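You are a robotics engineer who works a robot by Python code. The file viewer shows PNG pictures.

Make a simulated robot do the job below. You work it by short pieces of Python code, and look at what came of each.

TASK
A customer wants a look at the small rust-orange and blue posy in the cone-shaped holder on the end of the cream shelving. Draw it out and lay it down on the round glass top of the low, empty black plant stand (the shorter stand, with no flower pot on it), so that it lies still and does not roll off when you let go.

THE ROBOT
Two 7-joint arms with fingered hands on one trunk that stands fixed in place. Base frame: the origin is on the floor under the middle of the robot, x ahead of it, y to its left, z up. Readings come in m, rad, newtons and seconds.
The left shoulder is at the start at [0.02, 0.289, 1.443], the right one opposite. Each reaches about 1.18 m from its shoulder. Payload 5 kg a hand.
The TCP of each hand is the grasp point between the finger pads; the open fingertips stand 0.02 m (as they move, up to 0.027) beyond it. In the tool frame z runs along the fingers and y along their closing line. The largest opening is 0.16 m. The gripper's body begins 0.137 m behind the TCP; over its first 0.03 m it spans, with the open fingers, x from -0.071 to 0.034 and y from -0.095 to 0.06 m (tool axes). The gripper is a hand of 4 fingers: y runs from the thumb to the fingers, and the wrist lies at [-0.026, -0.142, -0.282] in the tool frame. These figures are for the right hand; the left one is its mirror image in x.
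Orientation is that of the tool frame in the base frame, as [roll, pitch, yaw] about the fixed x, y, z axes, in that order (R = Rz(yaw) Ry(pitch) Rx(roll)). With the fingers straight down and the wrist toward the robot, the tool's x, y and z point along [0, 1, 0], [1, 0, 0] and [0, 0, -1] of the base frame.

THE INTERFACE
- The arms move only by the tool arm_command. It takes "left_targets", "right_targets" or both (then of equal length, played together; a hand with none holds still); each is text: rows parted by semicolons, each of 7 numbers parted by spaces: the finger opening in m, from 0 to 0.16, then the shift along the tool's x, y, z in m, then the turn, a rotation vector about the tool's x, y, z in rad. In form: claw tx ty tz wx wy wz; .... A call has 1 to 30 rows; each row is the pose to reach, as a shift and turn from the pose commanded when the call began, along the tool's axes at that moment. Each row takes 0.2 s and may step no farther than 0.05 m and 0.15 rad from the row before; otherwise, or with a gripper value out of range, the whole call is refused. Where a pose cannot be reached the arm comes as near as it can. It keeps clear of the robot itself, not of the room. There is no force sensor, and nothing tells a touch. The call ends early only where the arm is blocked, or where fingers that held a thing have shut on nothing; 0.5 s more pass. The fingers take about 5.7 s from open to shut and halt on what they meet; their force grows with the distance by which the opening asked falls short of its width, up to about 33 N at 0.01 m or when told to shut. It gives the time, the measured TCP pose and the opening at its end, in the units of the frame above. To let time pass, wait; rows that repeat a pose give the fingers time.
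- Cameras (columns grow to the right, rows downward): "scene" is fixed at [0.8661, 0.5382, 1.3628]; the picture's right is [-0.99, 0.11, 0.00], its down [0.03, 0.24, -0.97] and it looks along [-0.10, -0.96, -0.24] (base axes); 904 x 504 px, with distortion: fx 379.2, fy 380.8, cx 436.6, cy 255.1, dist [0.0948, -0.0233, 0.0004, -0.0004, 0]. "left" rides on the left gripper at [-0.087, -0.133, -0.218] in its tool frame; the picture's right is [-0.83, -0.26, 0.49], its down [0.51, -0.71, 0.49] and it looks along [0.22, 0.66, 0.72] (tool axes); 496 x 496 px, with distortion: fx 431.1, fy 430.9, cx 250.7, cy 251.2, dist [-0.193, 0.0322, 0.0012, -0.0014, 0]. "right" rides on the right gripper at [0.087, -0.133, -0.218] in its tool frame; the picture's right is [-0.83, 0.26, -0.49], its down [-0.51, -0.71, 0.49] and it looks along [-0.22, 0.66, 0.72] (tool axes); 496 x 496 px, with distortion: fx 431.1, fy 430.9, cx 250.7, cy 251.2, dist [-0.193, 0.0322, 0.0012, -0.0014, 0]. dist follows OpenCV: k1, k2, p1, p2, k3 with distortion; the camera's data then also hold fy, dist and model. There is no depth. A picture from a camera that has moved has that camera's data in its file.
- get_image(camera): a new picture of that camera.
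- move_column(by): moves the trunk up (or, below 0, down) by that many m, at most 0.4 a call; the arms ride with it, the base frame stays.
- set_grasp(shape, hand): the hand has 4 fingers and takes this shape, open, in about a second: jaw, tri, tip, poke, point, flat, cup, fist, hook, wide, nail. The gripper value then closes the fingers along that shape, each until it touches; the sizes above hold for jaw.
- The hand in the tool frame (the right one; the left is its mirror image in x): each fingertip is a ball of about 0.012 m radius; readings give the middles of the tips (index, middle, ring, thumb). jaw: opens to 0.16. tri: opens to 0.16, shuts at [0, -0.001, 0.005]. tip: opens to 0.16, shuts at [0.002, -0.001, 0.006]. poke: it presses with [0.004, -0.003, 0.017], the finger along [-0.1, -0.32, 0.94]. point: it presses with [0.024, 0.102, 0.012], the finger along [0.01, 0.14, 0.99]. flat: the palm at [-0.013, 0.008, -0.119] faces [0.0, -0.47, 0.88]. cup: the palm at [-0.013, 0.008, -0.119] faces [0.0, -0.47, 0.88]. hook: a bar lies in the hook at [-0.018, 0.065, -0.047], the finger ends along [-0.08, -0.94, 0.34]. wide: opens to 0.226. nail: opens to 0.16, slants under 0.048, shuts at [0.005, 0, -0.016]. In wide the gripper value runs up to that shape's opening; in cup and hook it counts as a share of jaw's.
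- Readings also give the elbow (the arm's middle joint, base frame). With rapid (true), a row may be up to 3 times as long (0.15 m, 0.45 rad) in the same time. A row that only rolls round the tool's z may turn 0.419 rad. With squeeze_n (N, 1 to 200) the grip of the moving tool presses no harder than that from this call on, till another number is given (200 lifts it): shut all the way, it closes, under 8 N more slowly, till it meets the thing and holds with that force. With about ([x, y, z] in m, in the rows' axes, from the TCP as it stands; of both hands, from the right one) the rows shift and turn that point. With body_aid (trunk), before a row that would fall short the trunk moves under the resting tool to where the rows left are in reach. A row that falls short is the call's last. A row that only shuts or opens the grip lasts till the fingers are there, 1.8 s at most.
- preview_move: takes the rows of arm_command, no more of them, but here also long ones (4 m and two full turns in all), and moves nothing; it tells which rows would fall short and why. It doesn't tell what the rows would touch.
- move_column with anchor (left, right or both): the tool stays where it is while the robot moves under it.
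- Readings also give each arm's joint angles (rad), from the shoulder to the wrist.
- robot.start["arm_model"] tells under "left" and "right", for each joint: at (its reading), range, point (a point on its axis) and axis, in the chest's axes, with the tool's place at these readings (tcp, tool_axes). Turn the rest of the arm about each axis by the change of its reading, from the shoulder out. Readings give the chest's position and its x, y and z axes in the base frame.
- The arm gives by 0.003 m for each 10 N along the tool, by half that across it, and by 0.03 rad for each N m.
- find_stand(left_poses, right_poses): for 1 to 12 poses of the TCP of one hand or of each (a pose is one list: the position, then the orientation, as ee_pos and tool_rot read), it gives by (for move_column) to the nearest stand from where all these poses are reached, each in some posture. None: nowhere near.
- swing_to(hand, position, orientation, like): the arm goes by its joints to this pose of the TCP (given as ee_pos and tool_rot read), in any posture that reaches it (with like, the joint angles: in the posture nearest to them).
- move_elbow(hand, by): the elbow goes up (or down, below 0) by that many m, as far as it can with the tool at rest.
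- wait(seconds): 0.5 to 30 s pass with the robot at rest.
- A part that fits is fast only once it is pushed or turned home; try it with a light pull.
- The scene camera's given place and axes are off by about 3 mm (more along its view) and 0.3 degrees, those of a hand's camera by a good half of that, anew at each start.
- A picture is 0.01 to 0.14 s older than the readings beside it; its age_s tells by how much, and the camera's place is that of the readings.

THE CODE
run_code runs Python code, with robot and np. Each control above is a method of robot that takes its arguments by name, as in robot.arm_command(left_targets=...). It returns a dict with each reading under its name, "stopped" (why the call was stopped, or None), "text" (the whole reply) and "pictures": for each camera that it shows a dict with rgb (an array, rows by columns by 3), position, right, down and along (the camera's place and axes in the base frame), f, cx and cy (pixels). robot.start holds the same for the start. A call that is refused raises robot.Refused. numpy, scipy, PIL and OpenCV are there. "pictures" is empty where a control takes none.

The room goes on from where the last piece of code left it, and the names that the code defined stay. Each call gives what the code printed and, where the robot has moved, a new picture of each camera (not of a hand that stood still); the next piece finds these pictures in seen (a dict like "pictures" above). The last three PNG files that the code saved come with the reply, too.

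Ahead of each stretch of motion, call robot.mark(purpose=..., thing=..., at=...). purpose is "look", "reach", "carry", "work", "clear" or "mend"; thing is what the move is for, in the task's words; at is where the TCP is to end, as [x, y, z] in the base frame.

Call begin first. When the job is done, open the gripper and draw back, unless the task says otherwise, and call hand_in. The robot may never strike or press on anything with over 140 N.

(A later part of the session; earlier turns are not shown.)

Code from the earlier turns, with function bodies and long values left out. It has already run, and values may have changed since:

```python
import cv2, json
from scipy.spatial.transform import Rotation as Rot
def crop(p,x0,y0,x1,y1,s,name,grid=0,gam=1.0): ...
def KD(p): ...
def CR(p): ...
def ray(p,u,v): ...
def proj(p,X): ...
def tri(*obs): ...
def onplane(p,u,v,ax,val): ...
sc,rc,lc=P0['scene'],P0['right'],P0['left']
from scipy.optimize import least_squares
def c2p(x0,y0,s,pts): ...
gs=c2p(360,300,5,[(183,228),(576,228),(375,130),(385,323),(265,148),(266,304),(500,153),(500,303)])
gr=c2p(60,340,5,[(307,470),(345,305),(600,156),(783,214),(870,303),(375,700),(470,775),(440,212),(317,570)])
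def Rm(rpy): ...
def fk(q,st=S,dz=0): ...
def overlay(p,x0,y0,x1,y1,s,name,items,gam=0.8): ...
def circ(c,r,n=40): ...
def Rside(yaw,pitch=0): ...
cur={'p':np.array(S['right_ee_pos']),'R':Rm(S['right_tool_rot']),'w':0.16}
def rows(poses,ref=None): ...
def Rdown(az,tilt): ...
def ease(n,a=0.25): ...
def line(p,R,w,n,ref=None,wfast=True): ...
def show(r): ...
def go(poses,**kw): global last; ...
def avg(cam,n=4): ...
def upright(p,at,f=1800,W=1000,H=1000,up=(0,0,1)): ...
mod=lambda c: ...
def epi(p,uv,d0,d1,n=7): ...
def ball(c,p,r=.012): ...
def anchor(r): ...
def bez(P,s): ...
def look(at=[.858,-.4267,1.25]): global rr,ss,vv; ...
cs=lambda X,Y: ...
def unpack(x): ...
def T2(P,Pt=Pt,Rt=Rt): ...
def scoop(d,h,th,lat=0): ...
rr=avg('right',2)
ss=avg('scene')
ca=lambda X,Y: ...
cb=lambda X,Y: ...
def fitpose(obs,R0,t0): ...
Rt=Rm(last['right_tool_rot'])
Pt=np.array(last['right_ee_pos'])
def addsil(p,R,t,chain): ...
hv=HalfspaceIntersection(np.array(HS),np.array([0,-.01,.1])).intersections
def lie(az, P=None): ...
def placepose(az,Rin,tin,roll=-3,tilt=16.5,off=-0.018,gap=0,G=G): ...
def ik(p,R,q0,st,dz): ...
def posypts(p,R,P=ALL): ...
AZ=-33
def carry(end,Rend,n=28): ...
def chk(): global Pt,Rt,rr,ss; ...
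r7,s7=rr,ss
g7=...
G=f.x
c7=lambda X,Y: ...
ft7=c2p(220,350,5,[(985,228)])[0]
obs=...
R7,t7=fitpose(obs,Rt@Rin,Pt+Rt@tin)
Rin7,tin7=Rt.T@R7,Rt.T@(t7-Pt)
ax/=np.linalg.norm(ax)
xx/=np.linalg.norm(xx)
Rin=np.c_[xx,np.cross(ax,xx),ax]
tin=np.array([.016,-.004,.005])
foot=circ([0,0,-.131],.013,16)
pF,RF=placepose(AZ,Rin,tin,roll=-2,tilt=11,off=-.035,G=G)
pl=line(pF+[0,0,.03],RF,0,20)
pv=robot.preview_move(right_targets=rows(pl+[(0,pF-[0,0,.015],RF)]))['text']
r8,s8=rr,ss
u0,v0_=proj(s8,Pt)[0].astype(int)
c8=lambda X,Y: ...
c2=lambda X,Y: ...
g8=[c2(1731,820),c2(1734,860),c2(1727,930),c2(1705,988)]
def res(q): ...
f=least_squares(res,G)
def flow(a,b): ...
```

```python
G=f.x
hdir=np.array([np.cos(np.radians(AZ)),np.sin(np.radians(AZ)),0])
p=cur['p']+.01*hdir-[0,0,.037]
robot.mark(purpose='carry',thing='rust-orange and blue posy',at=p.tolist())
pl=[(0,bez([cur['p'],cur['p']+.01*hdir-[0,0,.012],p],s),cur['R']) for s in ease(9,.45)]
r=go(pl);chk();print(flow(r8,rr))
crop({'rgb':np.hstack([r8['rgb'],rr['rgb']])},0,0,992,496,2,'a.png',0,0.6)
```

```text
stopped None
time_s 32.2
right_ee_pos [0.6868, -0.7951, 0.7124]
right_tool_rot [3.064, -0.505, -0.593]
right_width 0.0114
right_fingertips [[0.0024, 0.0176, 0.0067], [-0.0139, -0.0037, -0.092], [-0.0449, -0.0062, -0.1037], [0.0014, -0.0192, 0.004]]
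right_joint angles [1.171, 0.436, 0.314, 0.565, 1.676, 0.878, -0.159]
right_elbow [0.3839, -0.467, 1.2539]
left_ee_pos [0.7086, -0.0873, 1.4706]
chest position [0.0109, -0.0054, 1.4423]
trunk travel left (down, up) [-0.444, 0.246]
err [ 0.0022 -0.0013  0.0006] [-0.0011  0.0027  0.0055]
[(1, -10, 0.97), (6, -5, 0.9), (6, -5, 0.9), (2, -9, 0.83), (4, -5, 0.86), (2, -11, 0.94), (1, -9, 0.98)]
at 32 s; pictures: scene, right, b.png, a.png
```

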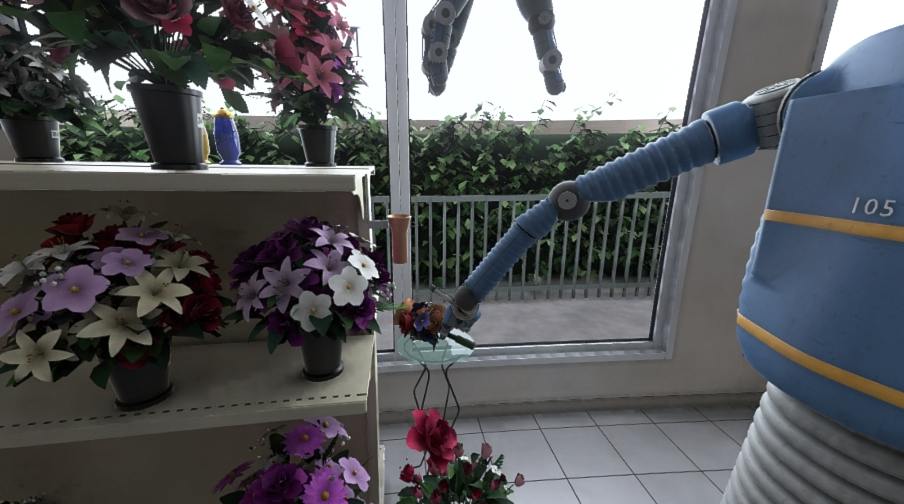

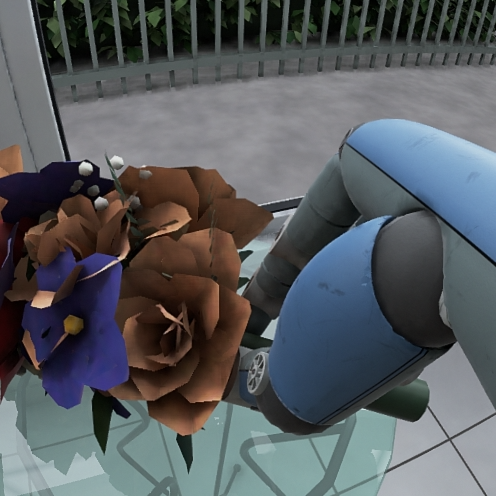

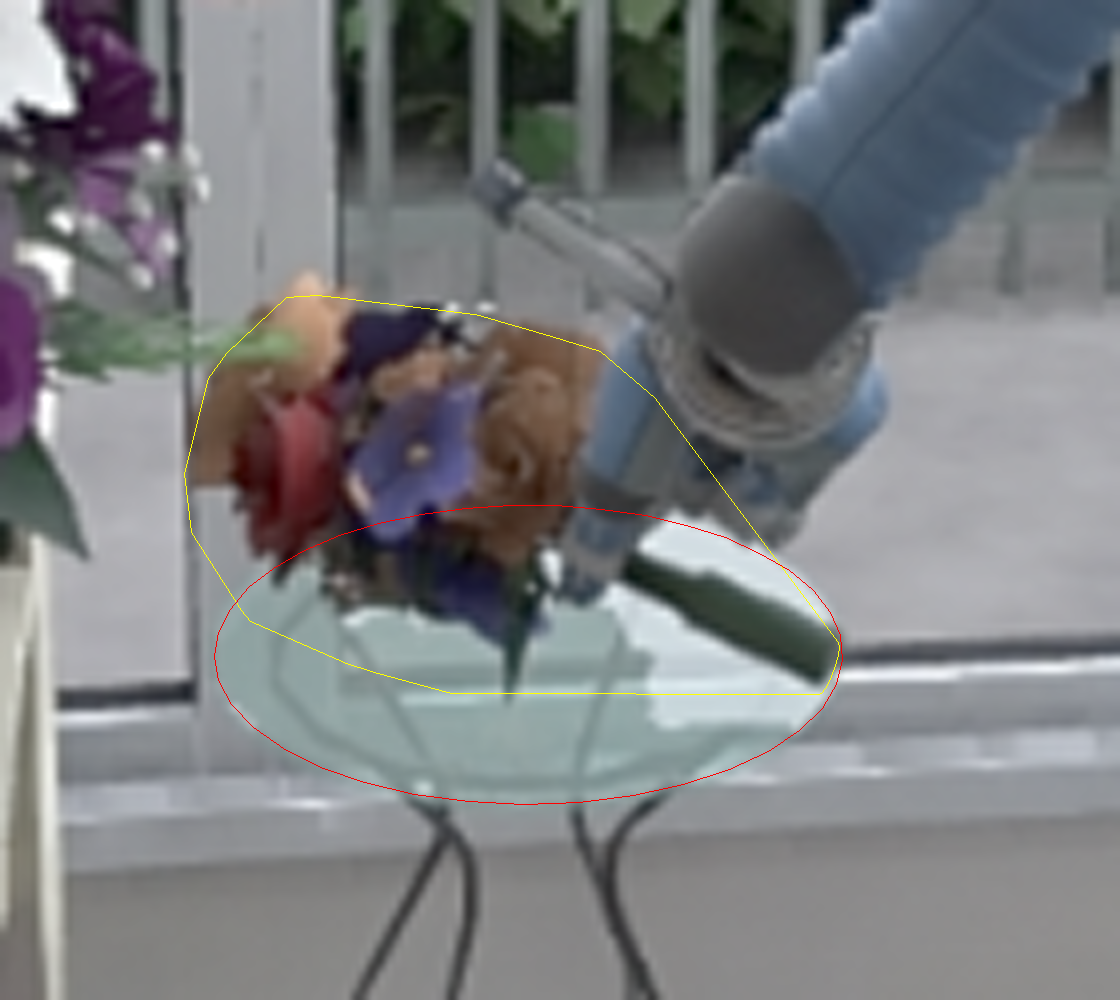

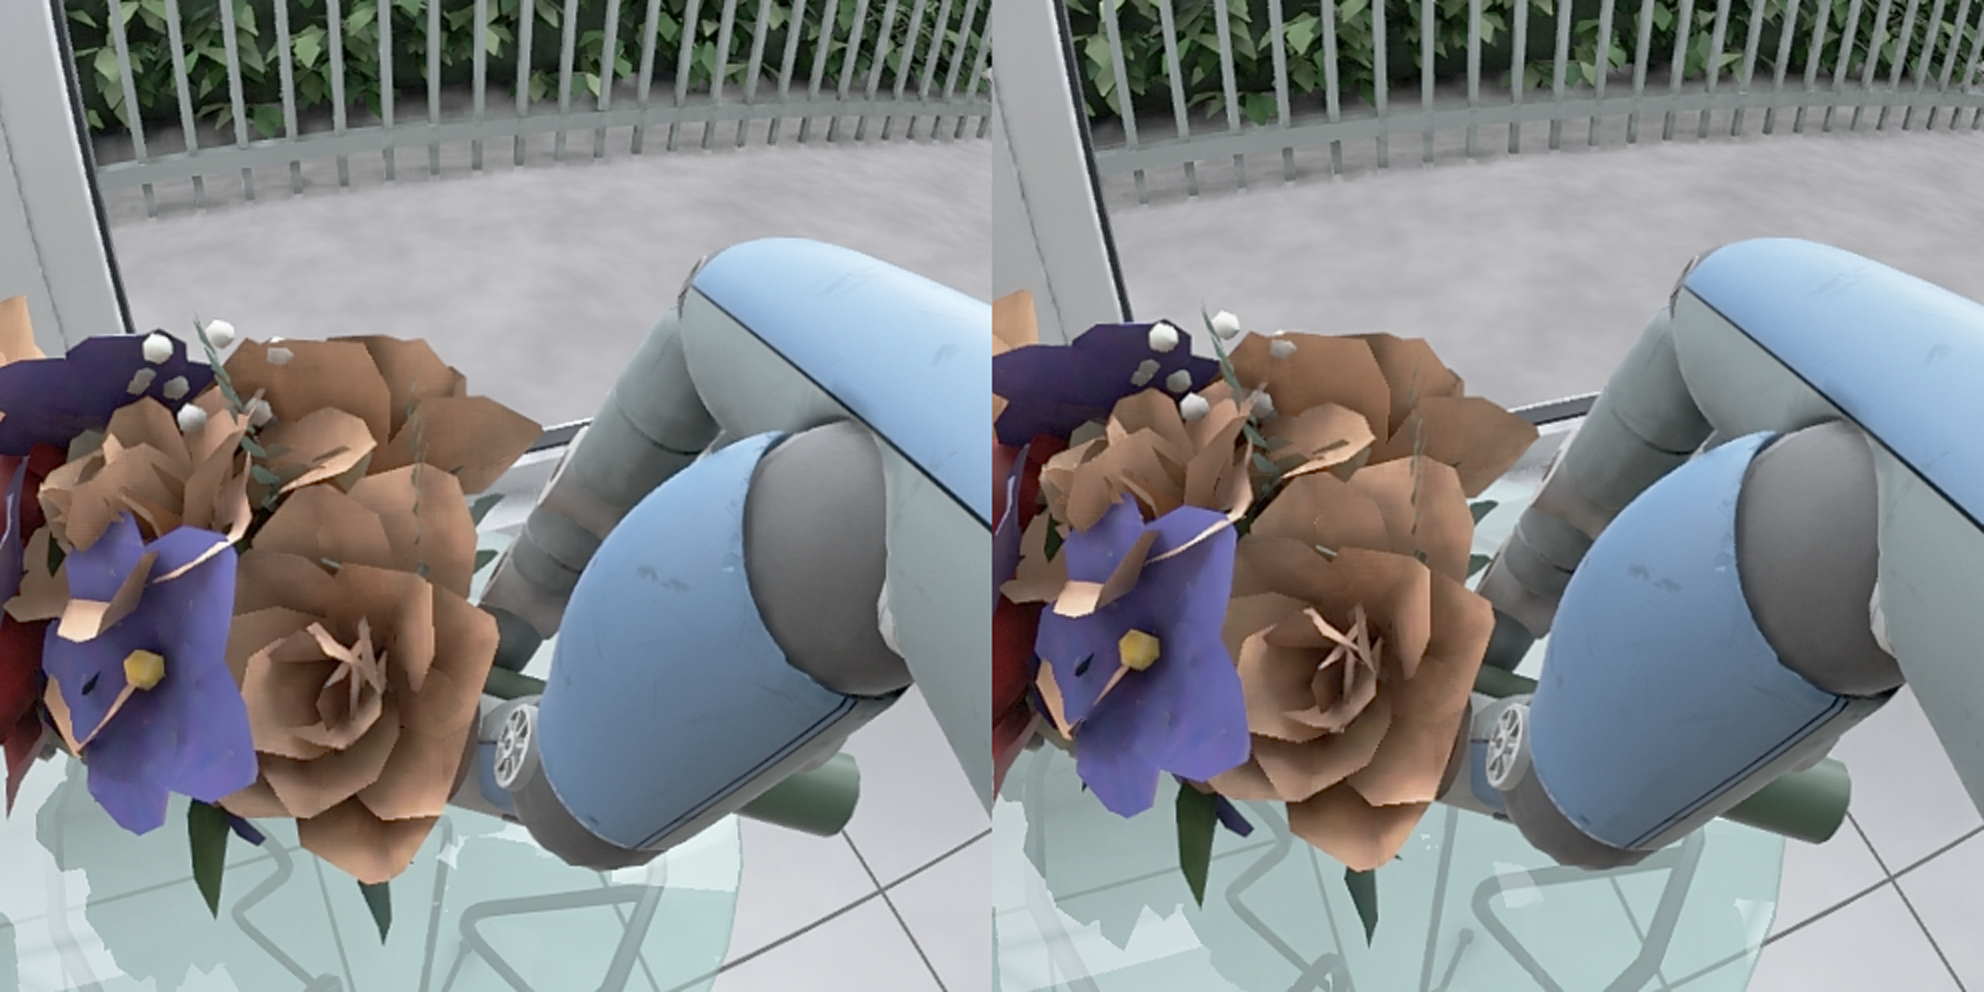

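```python
r9,s9=rr,ss
robot.mark(purpose='clear',thing='rust-orange and blue posy',at=cur['p'].tolist())
r=go([(.045,cur['p'],cur['R'])]);chk();print(flow(r9,rr))
crop({'rgb':np.hstack([r9['rgb'],rr['rgb']])},0,0,992,496,2,'a.png',0,0.6)
```

```text
stopped None
time_s 33.8
right_ee_pos [0.6877, -0.797, 0.7128]
right_tool_rot [3.063, -0.503, -0.594]
right_width 0.0449
right_fingertips [[0.0021, 0.0309, 0.0054], [-0.0147, -0.0062, -0.0797], [-0.0449, -0.0104, -0.0906], [-0.0002, -0.0271, 0.0026]]
right_joint angles [1.162, 0.436, 0.321, 0.55, 1.682, 0.88, -0.173]
right_elbow [0.3807, -0.4676, 1.2504]
left_ee_pos [0.7086, -0.0873, 1.4706]
chest position [0.0107, -0.0052, 1.4423]
trunk travel left (down, up) [-0.444, 0.246]
err [ 0.0031 -0.0032  0.001 ] [-0.0026  0.0006  0.0062]
[(29, -11, 0.91), (15, -6, 0.88), (15, -6, 0.85), (30, -17, 0.61), (16, -8, 0.83), (30, -10, 0.86), (30, -17, 0.88)]
at 35 s; pictures: scene, right, b.png, a.png
```

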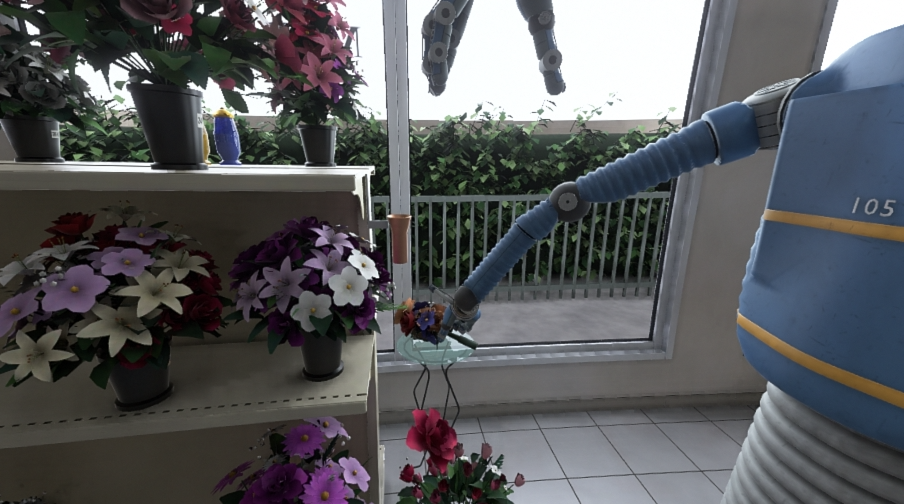

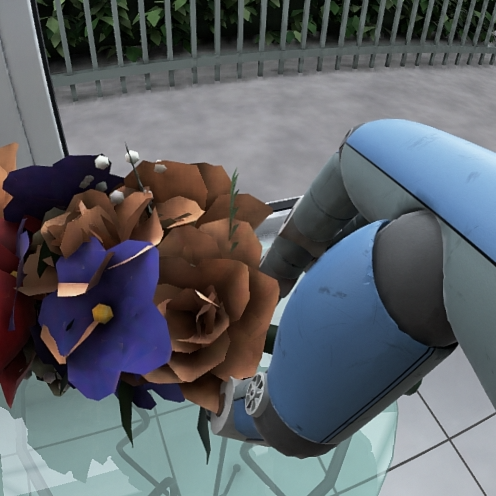

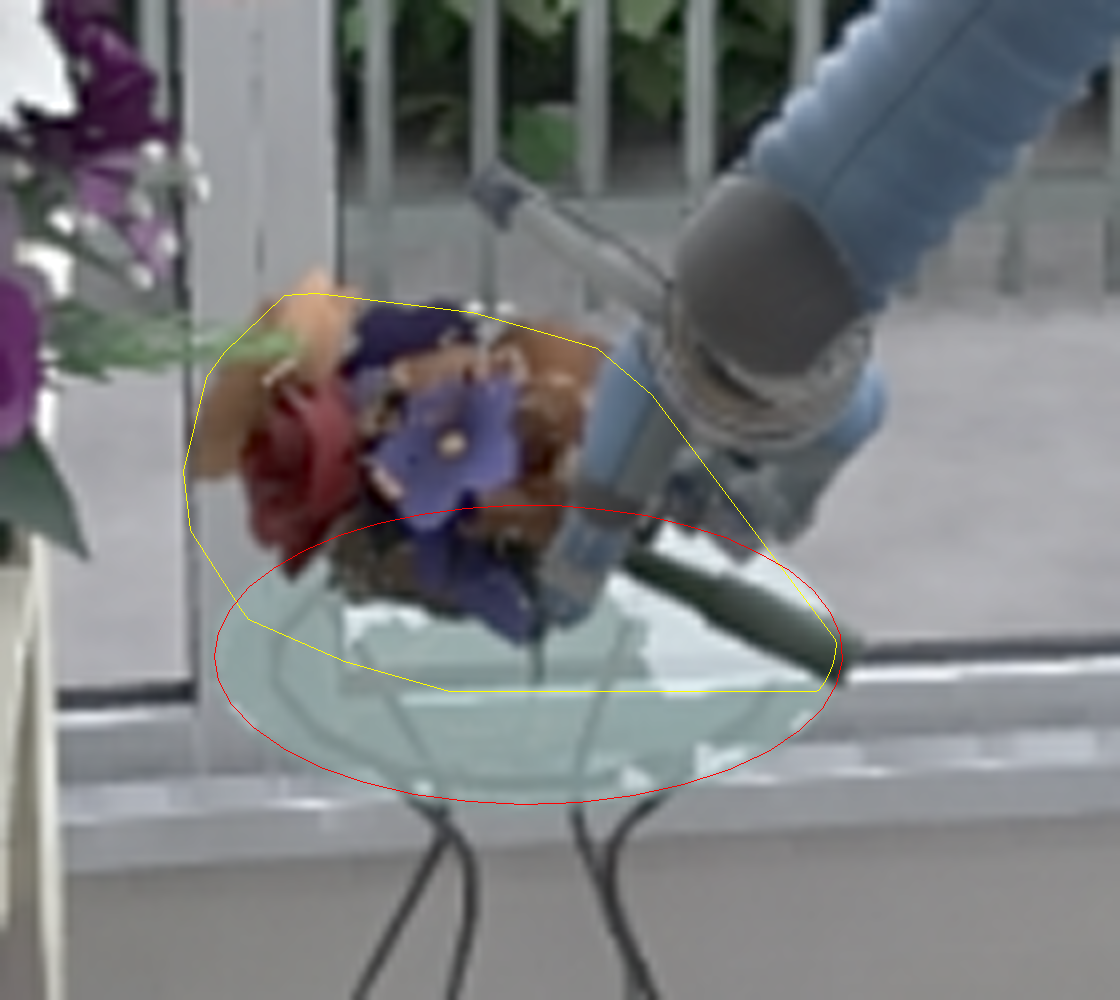

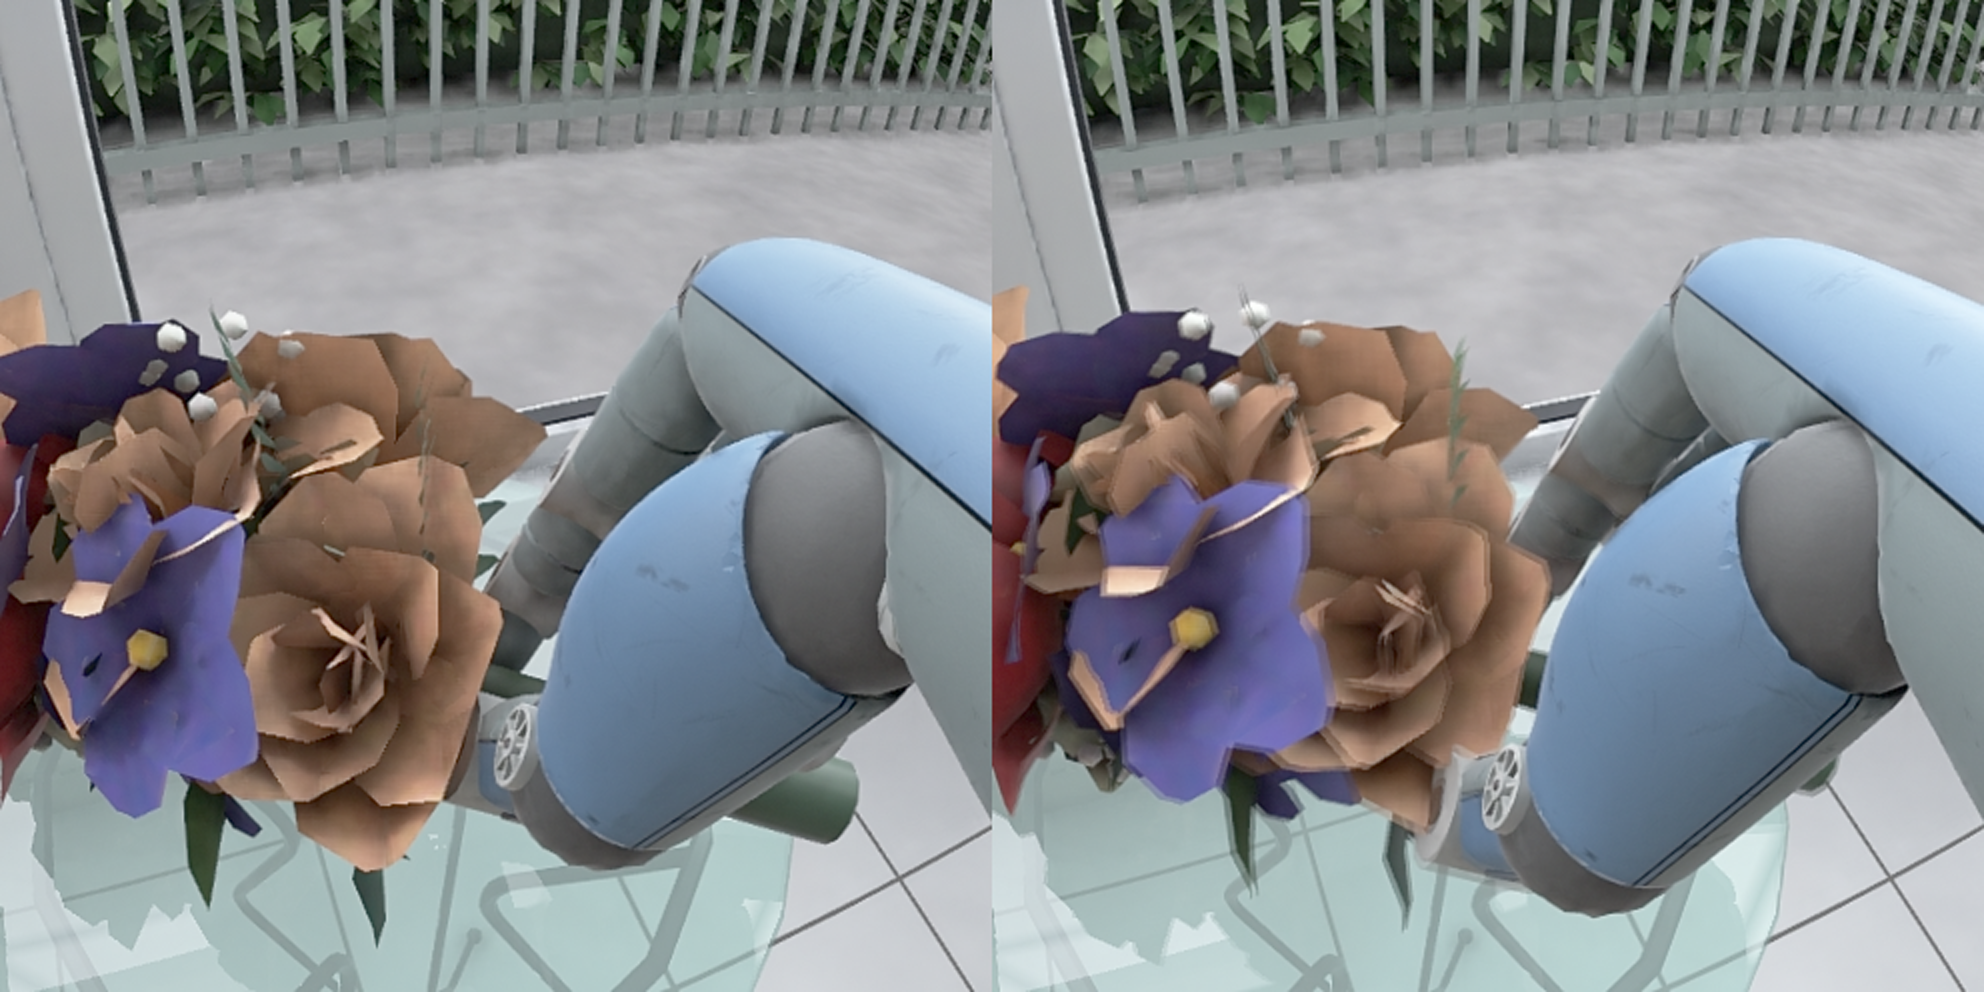

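```python
ra=rr;chk();r10,s10=rr,ss;print(flow(ra,rr))
crop(r10,0,120,496,496,3,'a.png',20,0.6)
crop(s10,385,280,495,375,11,'b.png',5,0.6)
```

```text
[(2, -1, 0.97), (1, 0, 0.91), (1, 0, 0.93), (2, -1, 0.95), (2, -1, 0.89), (2, -1, 0.98), (1, -1, 0.96)]
at 35 s; pictures: a.png, b.png
```

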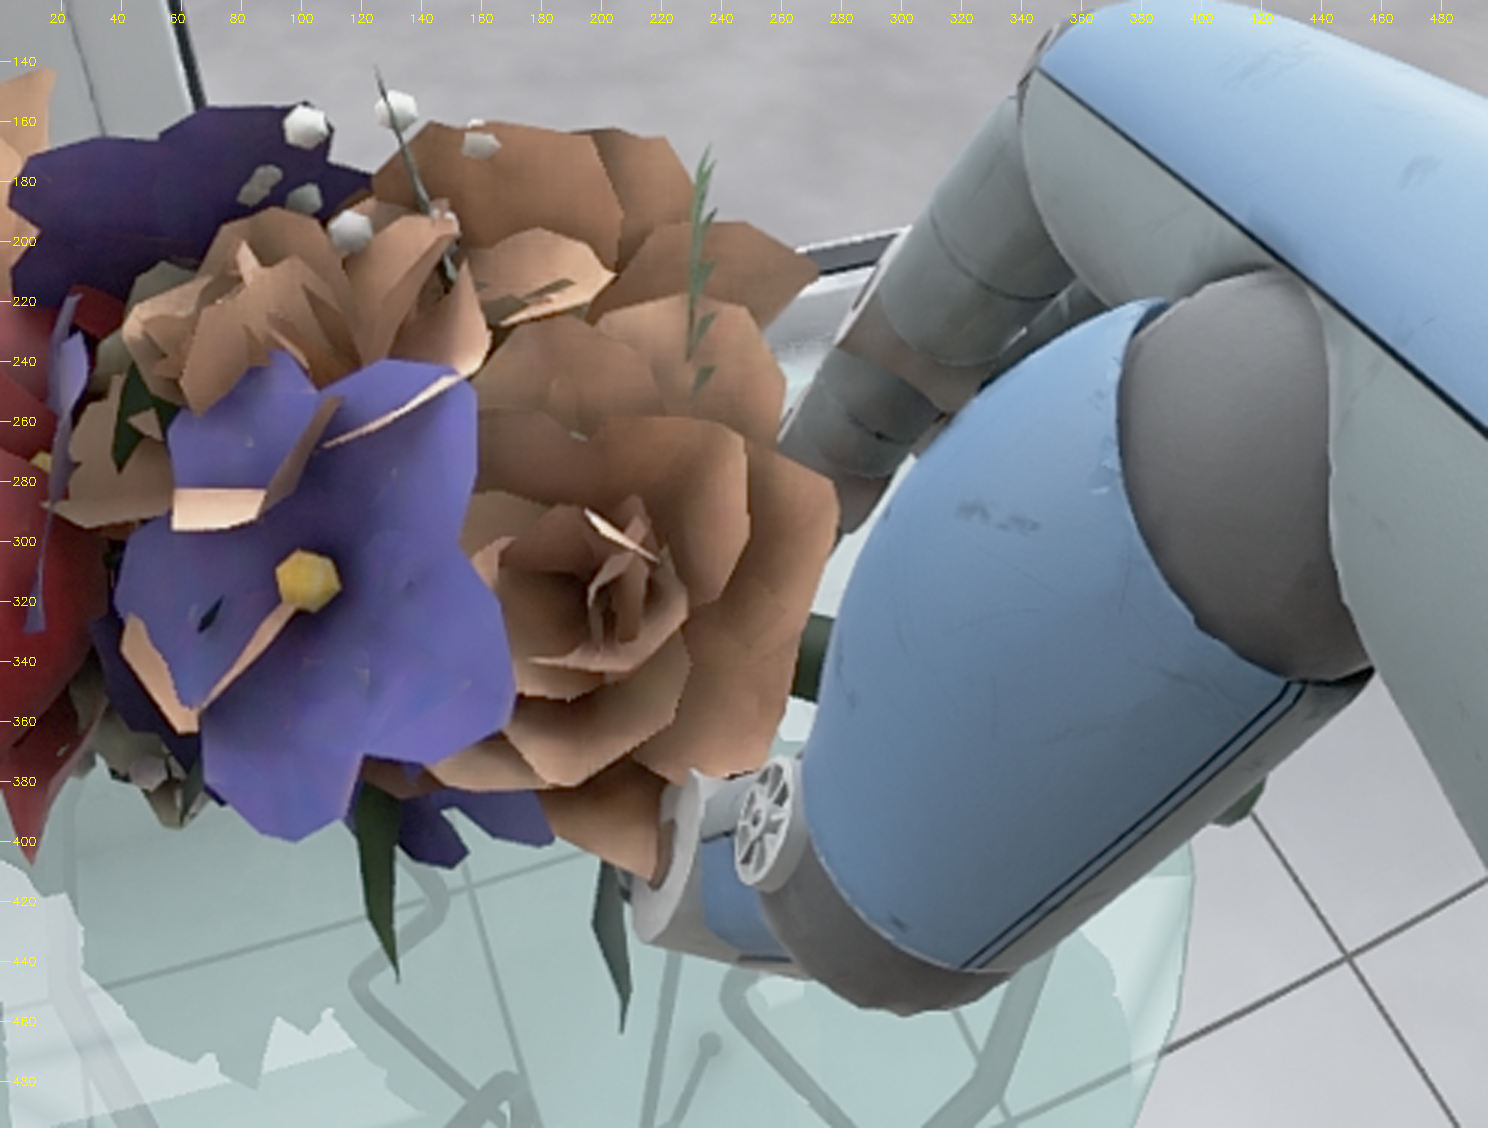

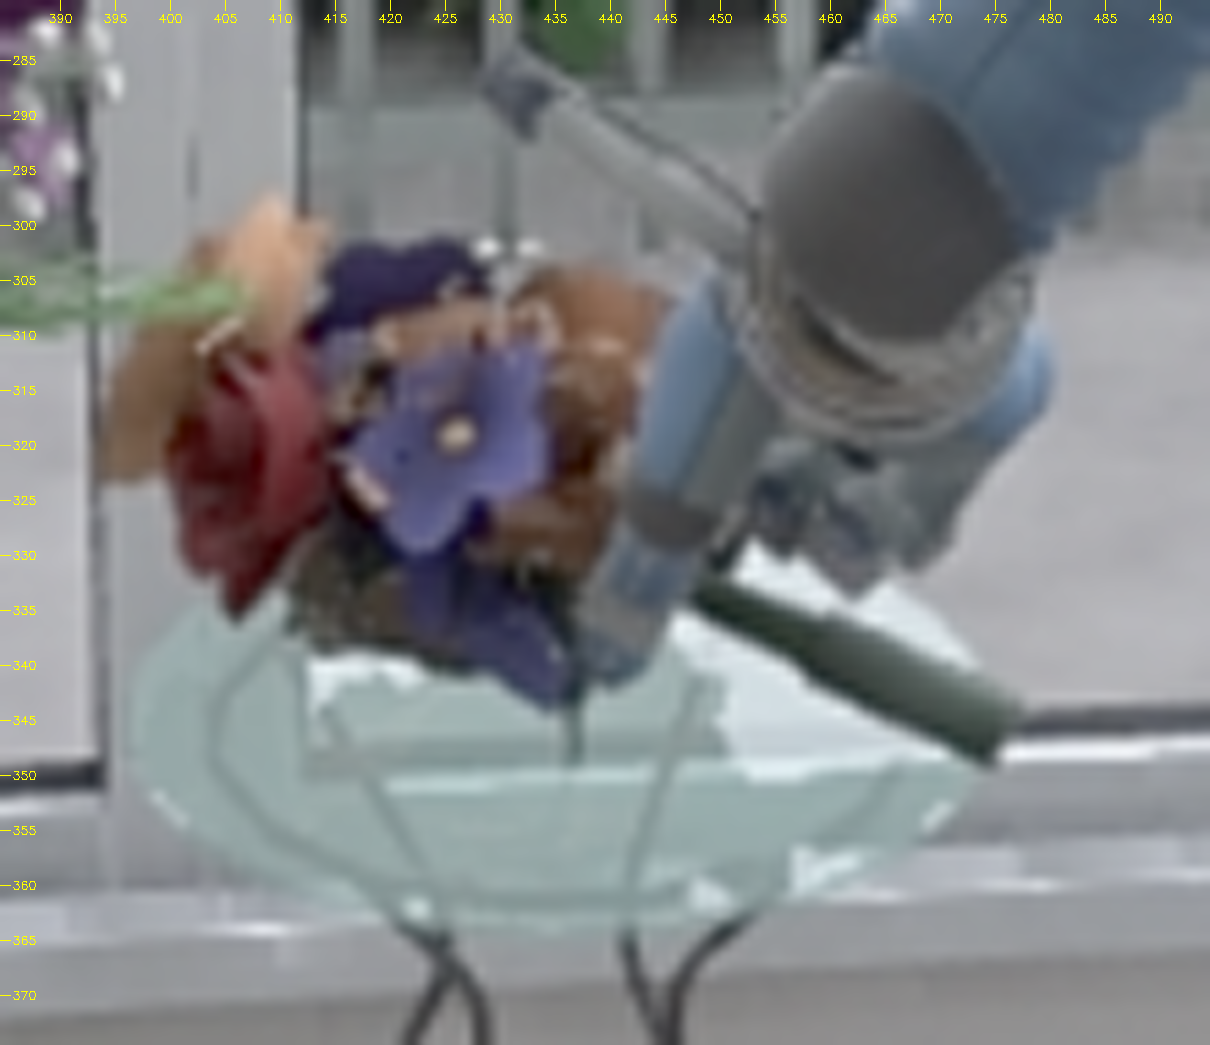

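```python
ca=lambda X,Y:(X/3-.5,120+Y/3-.5); cb=lambda X,Y:(385+X/11-.5,280+Y/11-.5)
obs=[('h1',r10,*ca(308,580)),('b1',r10,*ca(480,138)),('b2',r10,*ca(396,108)),('b3',r10,*ca(306,125)),('K',r10,*ca(615,275)),('tipb',r10,*ca(514,690)),('G',r10,*ca(750,315)),('A',r10,*ca(820,272)),
('h1',s10,*cb(457,434)),('b2',s10,*cb(529,248)),('b3',s10,*cb(487,247)),([0,0,-.131],s10,*cb(1005,737))]
R10,t10=fitpose(obs,Rt@Rin,Pt+Rt@tin)
def desc(R,t):
    a=R[:,2];d=R.T@[0,0,-1.]
    print('origin',t,'az %.1f tilt %.1f roll %.1f'%(np.degrees(np.arctan2(a[1],a[0])),np.degrees(np.arcsin(a[2])),np.degrees(np.arctan2(d[1],d[0]))))
    ft=R@[0,0,-.131]+t;print('foot',ft,'r',np.linalg.norm(ft[:2]-G[:2]),'origin r',np.linalg.norm(t[:2]-G[:2]))
desc(R10,t10)
print('in tool',Rt.T@R10,Rt.T@(t10-Pt))
print('leaf',tri((r10,*ca(622,1033)),(s10,*cb(573,768))))
```

```text
res mm [0.6 2.1 0.2 0.4 3.7 4.6 3.6 2.1 3.2 6.5 7.7 2.5]
origin [ 0.6951 -0.7951  0.7204] az -26.6 tilt 15.5 roll -13.6
foot [ 0.5822 -0.7387  0.6854] r 0.16165729220190617 origin r 0.03620298887392894
in tool [[-0.2528 -0.0558  0.9659]
 [-0.3393 -0.9298 -0.1425]
 [ 0.9061 -0.3638  0.2161]] [ 0.0081 -0.0053 -0.0047]
leaf (array([ 0.7304, -0.7433,  0.6801]), [np.float64(0.0035006704442413082), np.float64(0.003500670444241169)])
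at 35 s; pictures: none, as the robot has not moved
```

```python
p=cur['p']+cur['R']@np.array([-.010,-.002,-.010])
robot.mark(purpose='clear',thing='rust-orange and blue posy',at=p.tolist())
r=go(line(p,cur['R'],.055,5));chk();chk();print(flow(r10,rr))
r11,s11=rr,ss
crop(r11,0,120,496,496,3,'a.png',20,0.6)
crop(s11,385,280,495,375,11,'b.png',5,0.6)
```

```text
stopped None
time_s 36.0
right_ee_pos [0.6785, -0.7859, 0.7164]
right_tool_rot [3.066, -0.505, -0.594]
right_width 0.0549
right_fingertips [[0.0014, 0.0394, 0.0056], [-0.0159, -0.0067, -0.0742], [-0.0451, -0.0107, -0.0871], [0.0003, -0.0405, 0.0051]]
right_joint angles [1.227, 0.443, 0.279, 0.684, 1.632, 0.871, -0.07]
right_elbow [0.3949, -0.4721, 1.2733]
left_ee_pos [0.7086, -0.0873, 1.4706]
chest position [0.0107, -0.0051, 1.4423]
trunk travel left (down, up) [-0.444, 0.246]
err [ 0.0036 -0.0019  0.0008] [0.0004 0.0026 0.0063]
[(9, 0, 0.46), (5, -13, 0.73), (1, -27, 0.51), (-14, -30, 0.74), (-8, 30, 0.47), (25, -21, 0.81), (-27, 24, 0.34)]
at 36 s; pictures: scene, right, a.png, b.png
```

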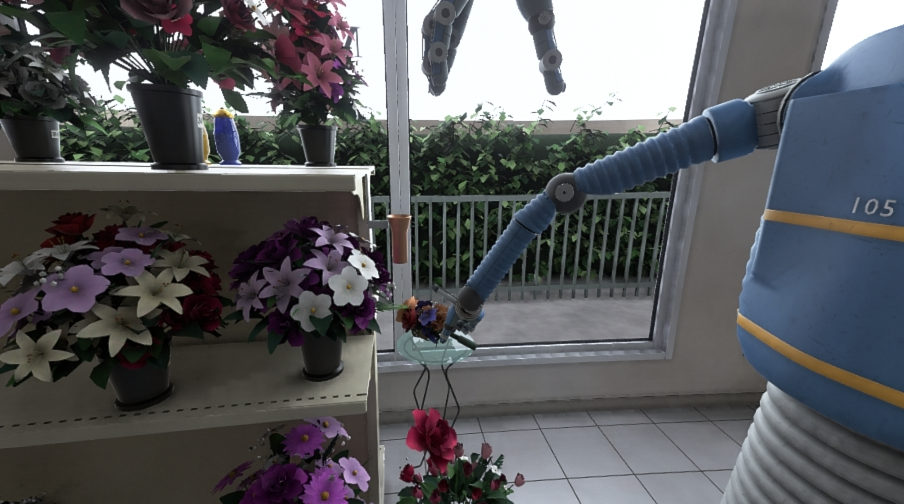

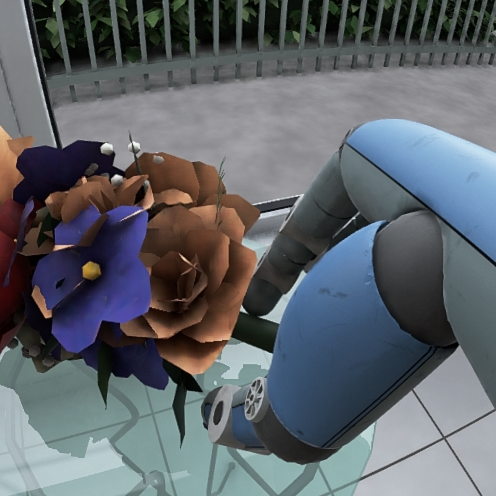

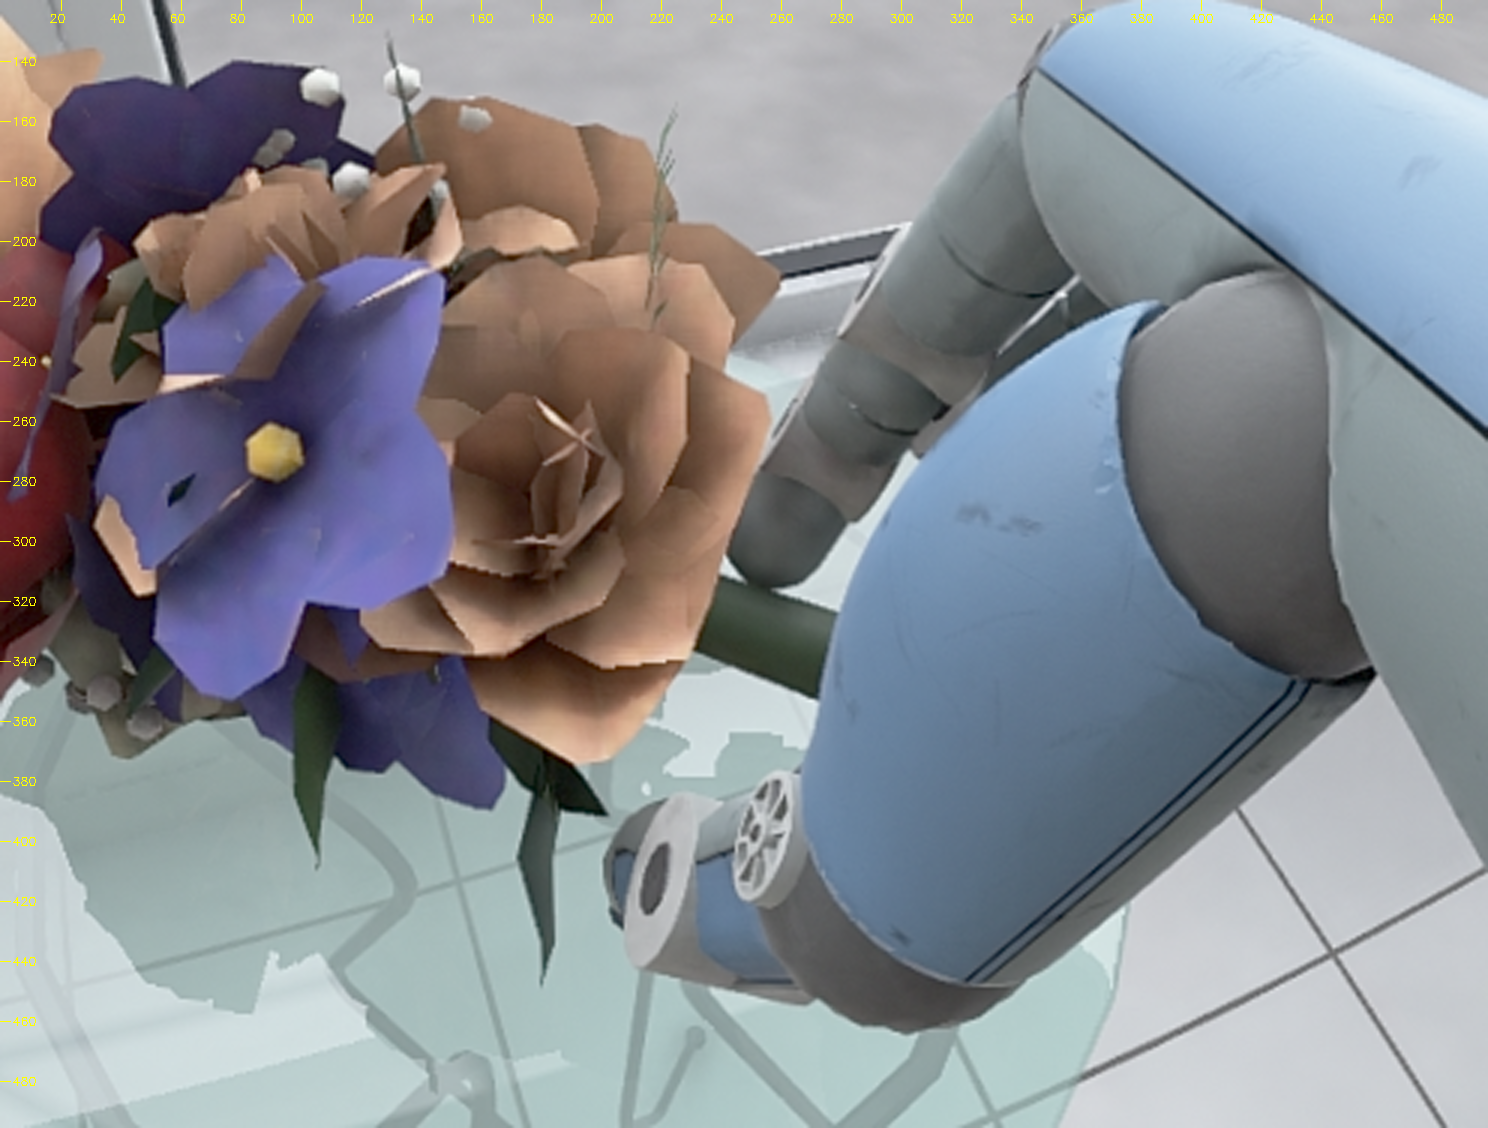

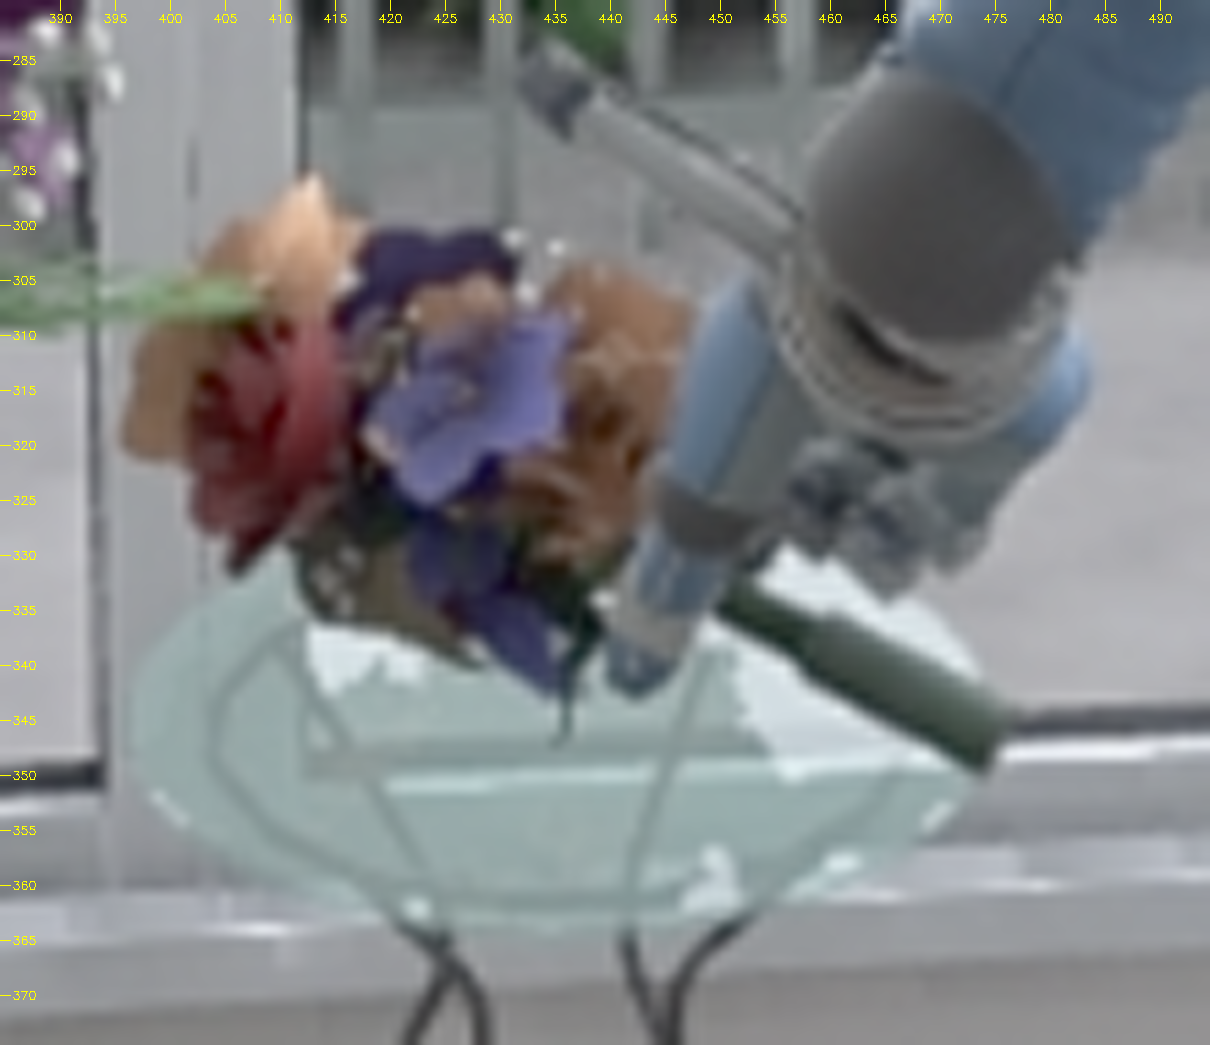

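```python
obs=[('h1',r11,*ca(275,452)),('b1',r11,*ca(474,116)),('b2',r11,*ca(402,82)),('b3',r11,*ca(321,86)),('K',r11,*ca(578,245)),('tipb',r11,*ca(450,563)),('G',r11,*ca(705,270)),('A',r11,*ca(779,280)),
('h1',s11,*cb(463,393)),('b2',s11,*cb(556,247)),('b3',s11,*cb(515,238)),([0,0,-.131],s11,*cb(998,742))]
R11,t11=fitpose(obs,R10,t10);desc(R11,t11)
Ri,ti=Rt.T@R11,Rt.T@(t11-Pt);print('in tool',Ri,ti)
tips=np.array(last['right_fingertips'])
for i in (0,3):
    q=Ri.T@(tips[i]-ti);print(i,'tip in posy frame',q,'gap to stem %.4f'%(np.hypot(*q[:2])-.021))
print('stem',tri((r11,*ca(790,646)),(s11,*cb(690,582))),)
print('leaf',tri((r11,*ca(543,985)),(s11,*cb(560,745))))
Q=np.array([[0,0,s] for s in np.linspace(-.131,0,8)])@R11.T+t11
overlay(r11,0,120,496,496,3,'a.png',[(Q,(255,255,0),None)]+[(ball(Rt@tips[i]+Pt,r11),(0,255,255),None) for i in (0,3)]+[(circ(G[:3],G[3],120),(255,0,0),None)],.6)
overlay(s11,385,280,495,375,11,'b.png',[(Q,(255,255,0),None)]+[(ball(Rt@tips[i]+Pt,s11),(0,255,255),None) for i in (0,3)]+[(circ(G[:3],G[3],120),(255,0,0),None)],.6)
```

```text
res mm [1.6 2.3 0.7 1.6 5.1 2.3 1.9 4.2 0.8 4.3 6.1 2.2]
origin [ 0.6928 -0.7959  0.7237] az -32.6 tilt 15.5 roll -22.6
foot [ 0.5864 -0.7279  0.6888] r 0.1636753221221277 origin r 0.03751051413378777
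in tool [[-0.2237  0.0686  0.9722]
 [-0.457  -0.8885 -0.0424]
 [ 0.8609 -0.4538  0.2301]] [0.0188 0.0001 0.0021]
0 tip in posy frame [-0.011  -0.0377 -0.0178] gap to stem 0.0183
3 tip in posy frame [ 0.0253  0.0334 -0.0156] gap to stem 0.0209
stem (array([ 0.6779, -0.778 ,  0.7303]), [np.float64(0.004948045650329457), np.float64(0.004948045650329304)])
leaf (array([ 0.7334, -0.7462,  0.6875]), [np.float64(0.0024172813610299003), np.float64(0.0024172813610300317)])
at 36 s; pictures: a.png, b.png
```

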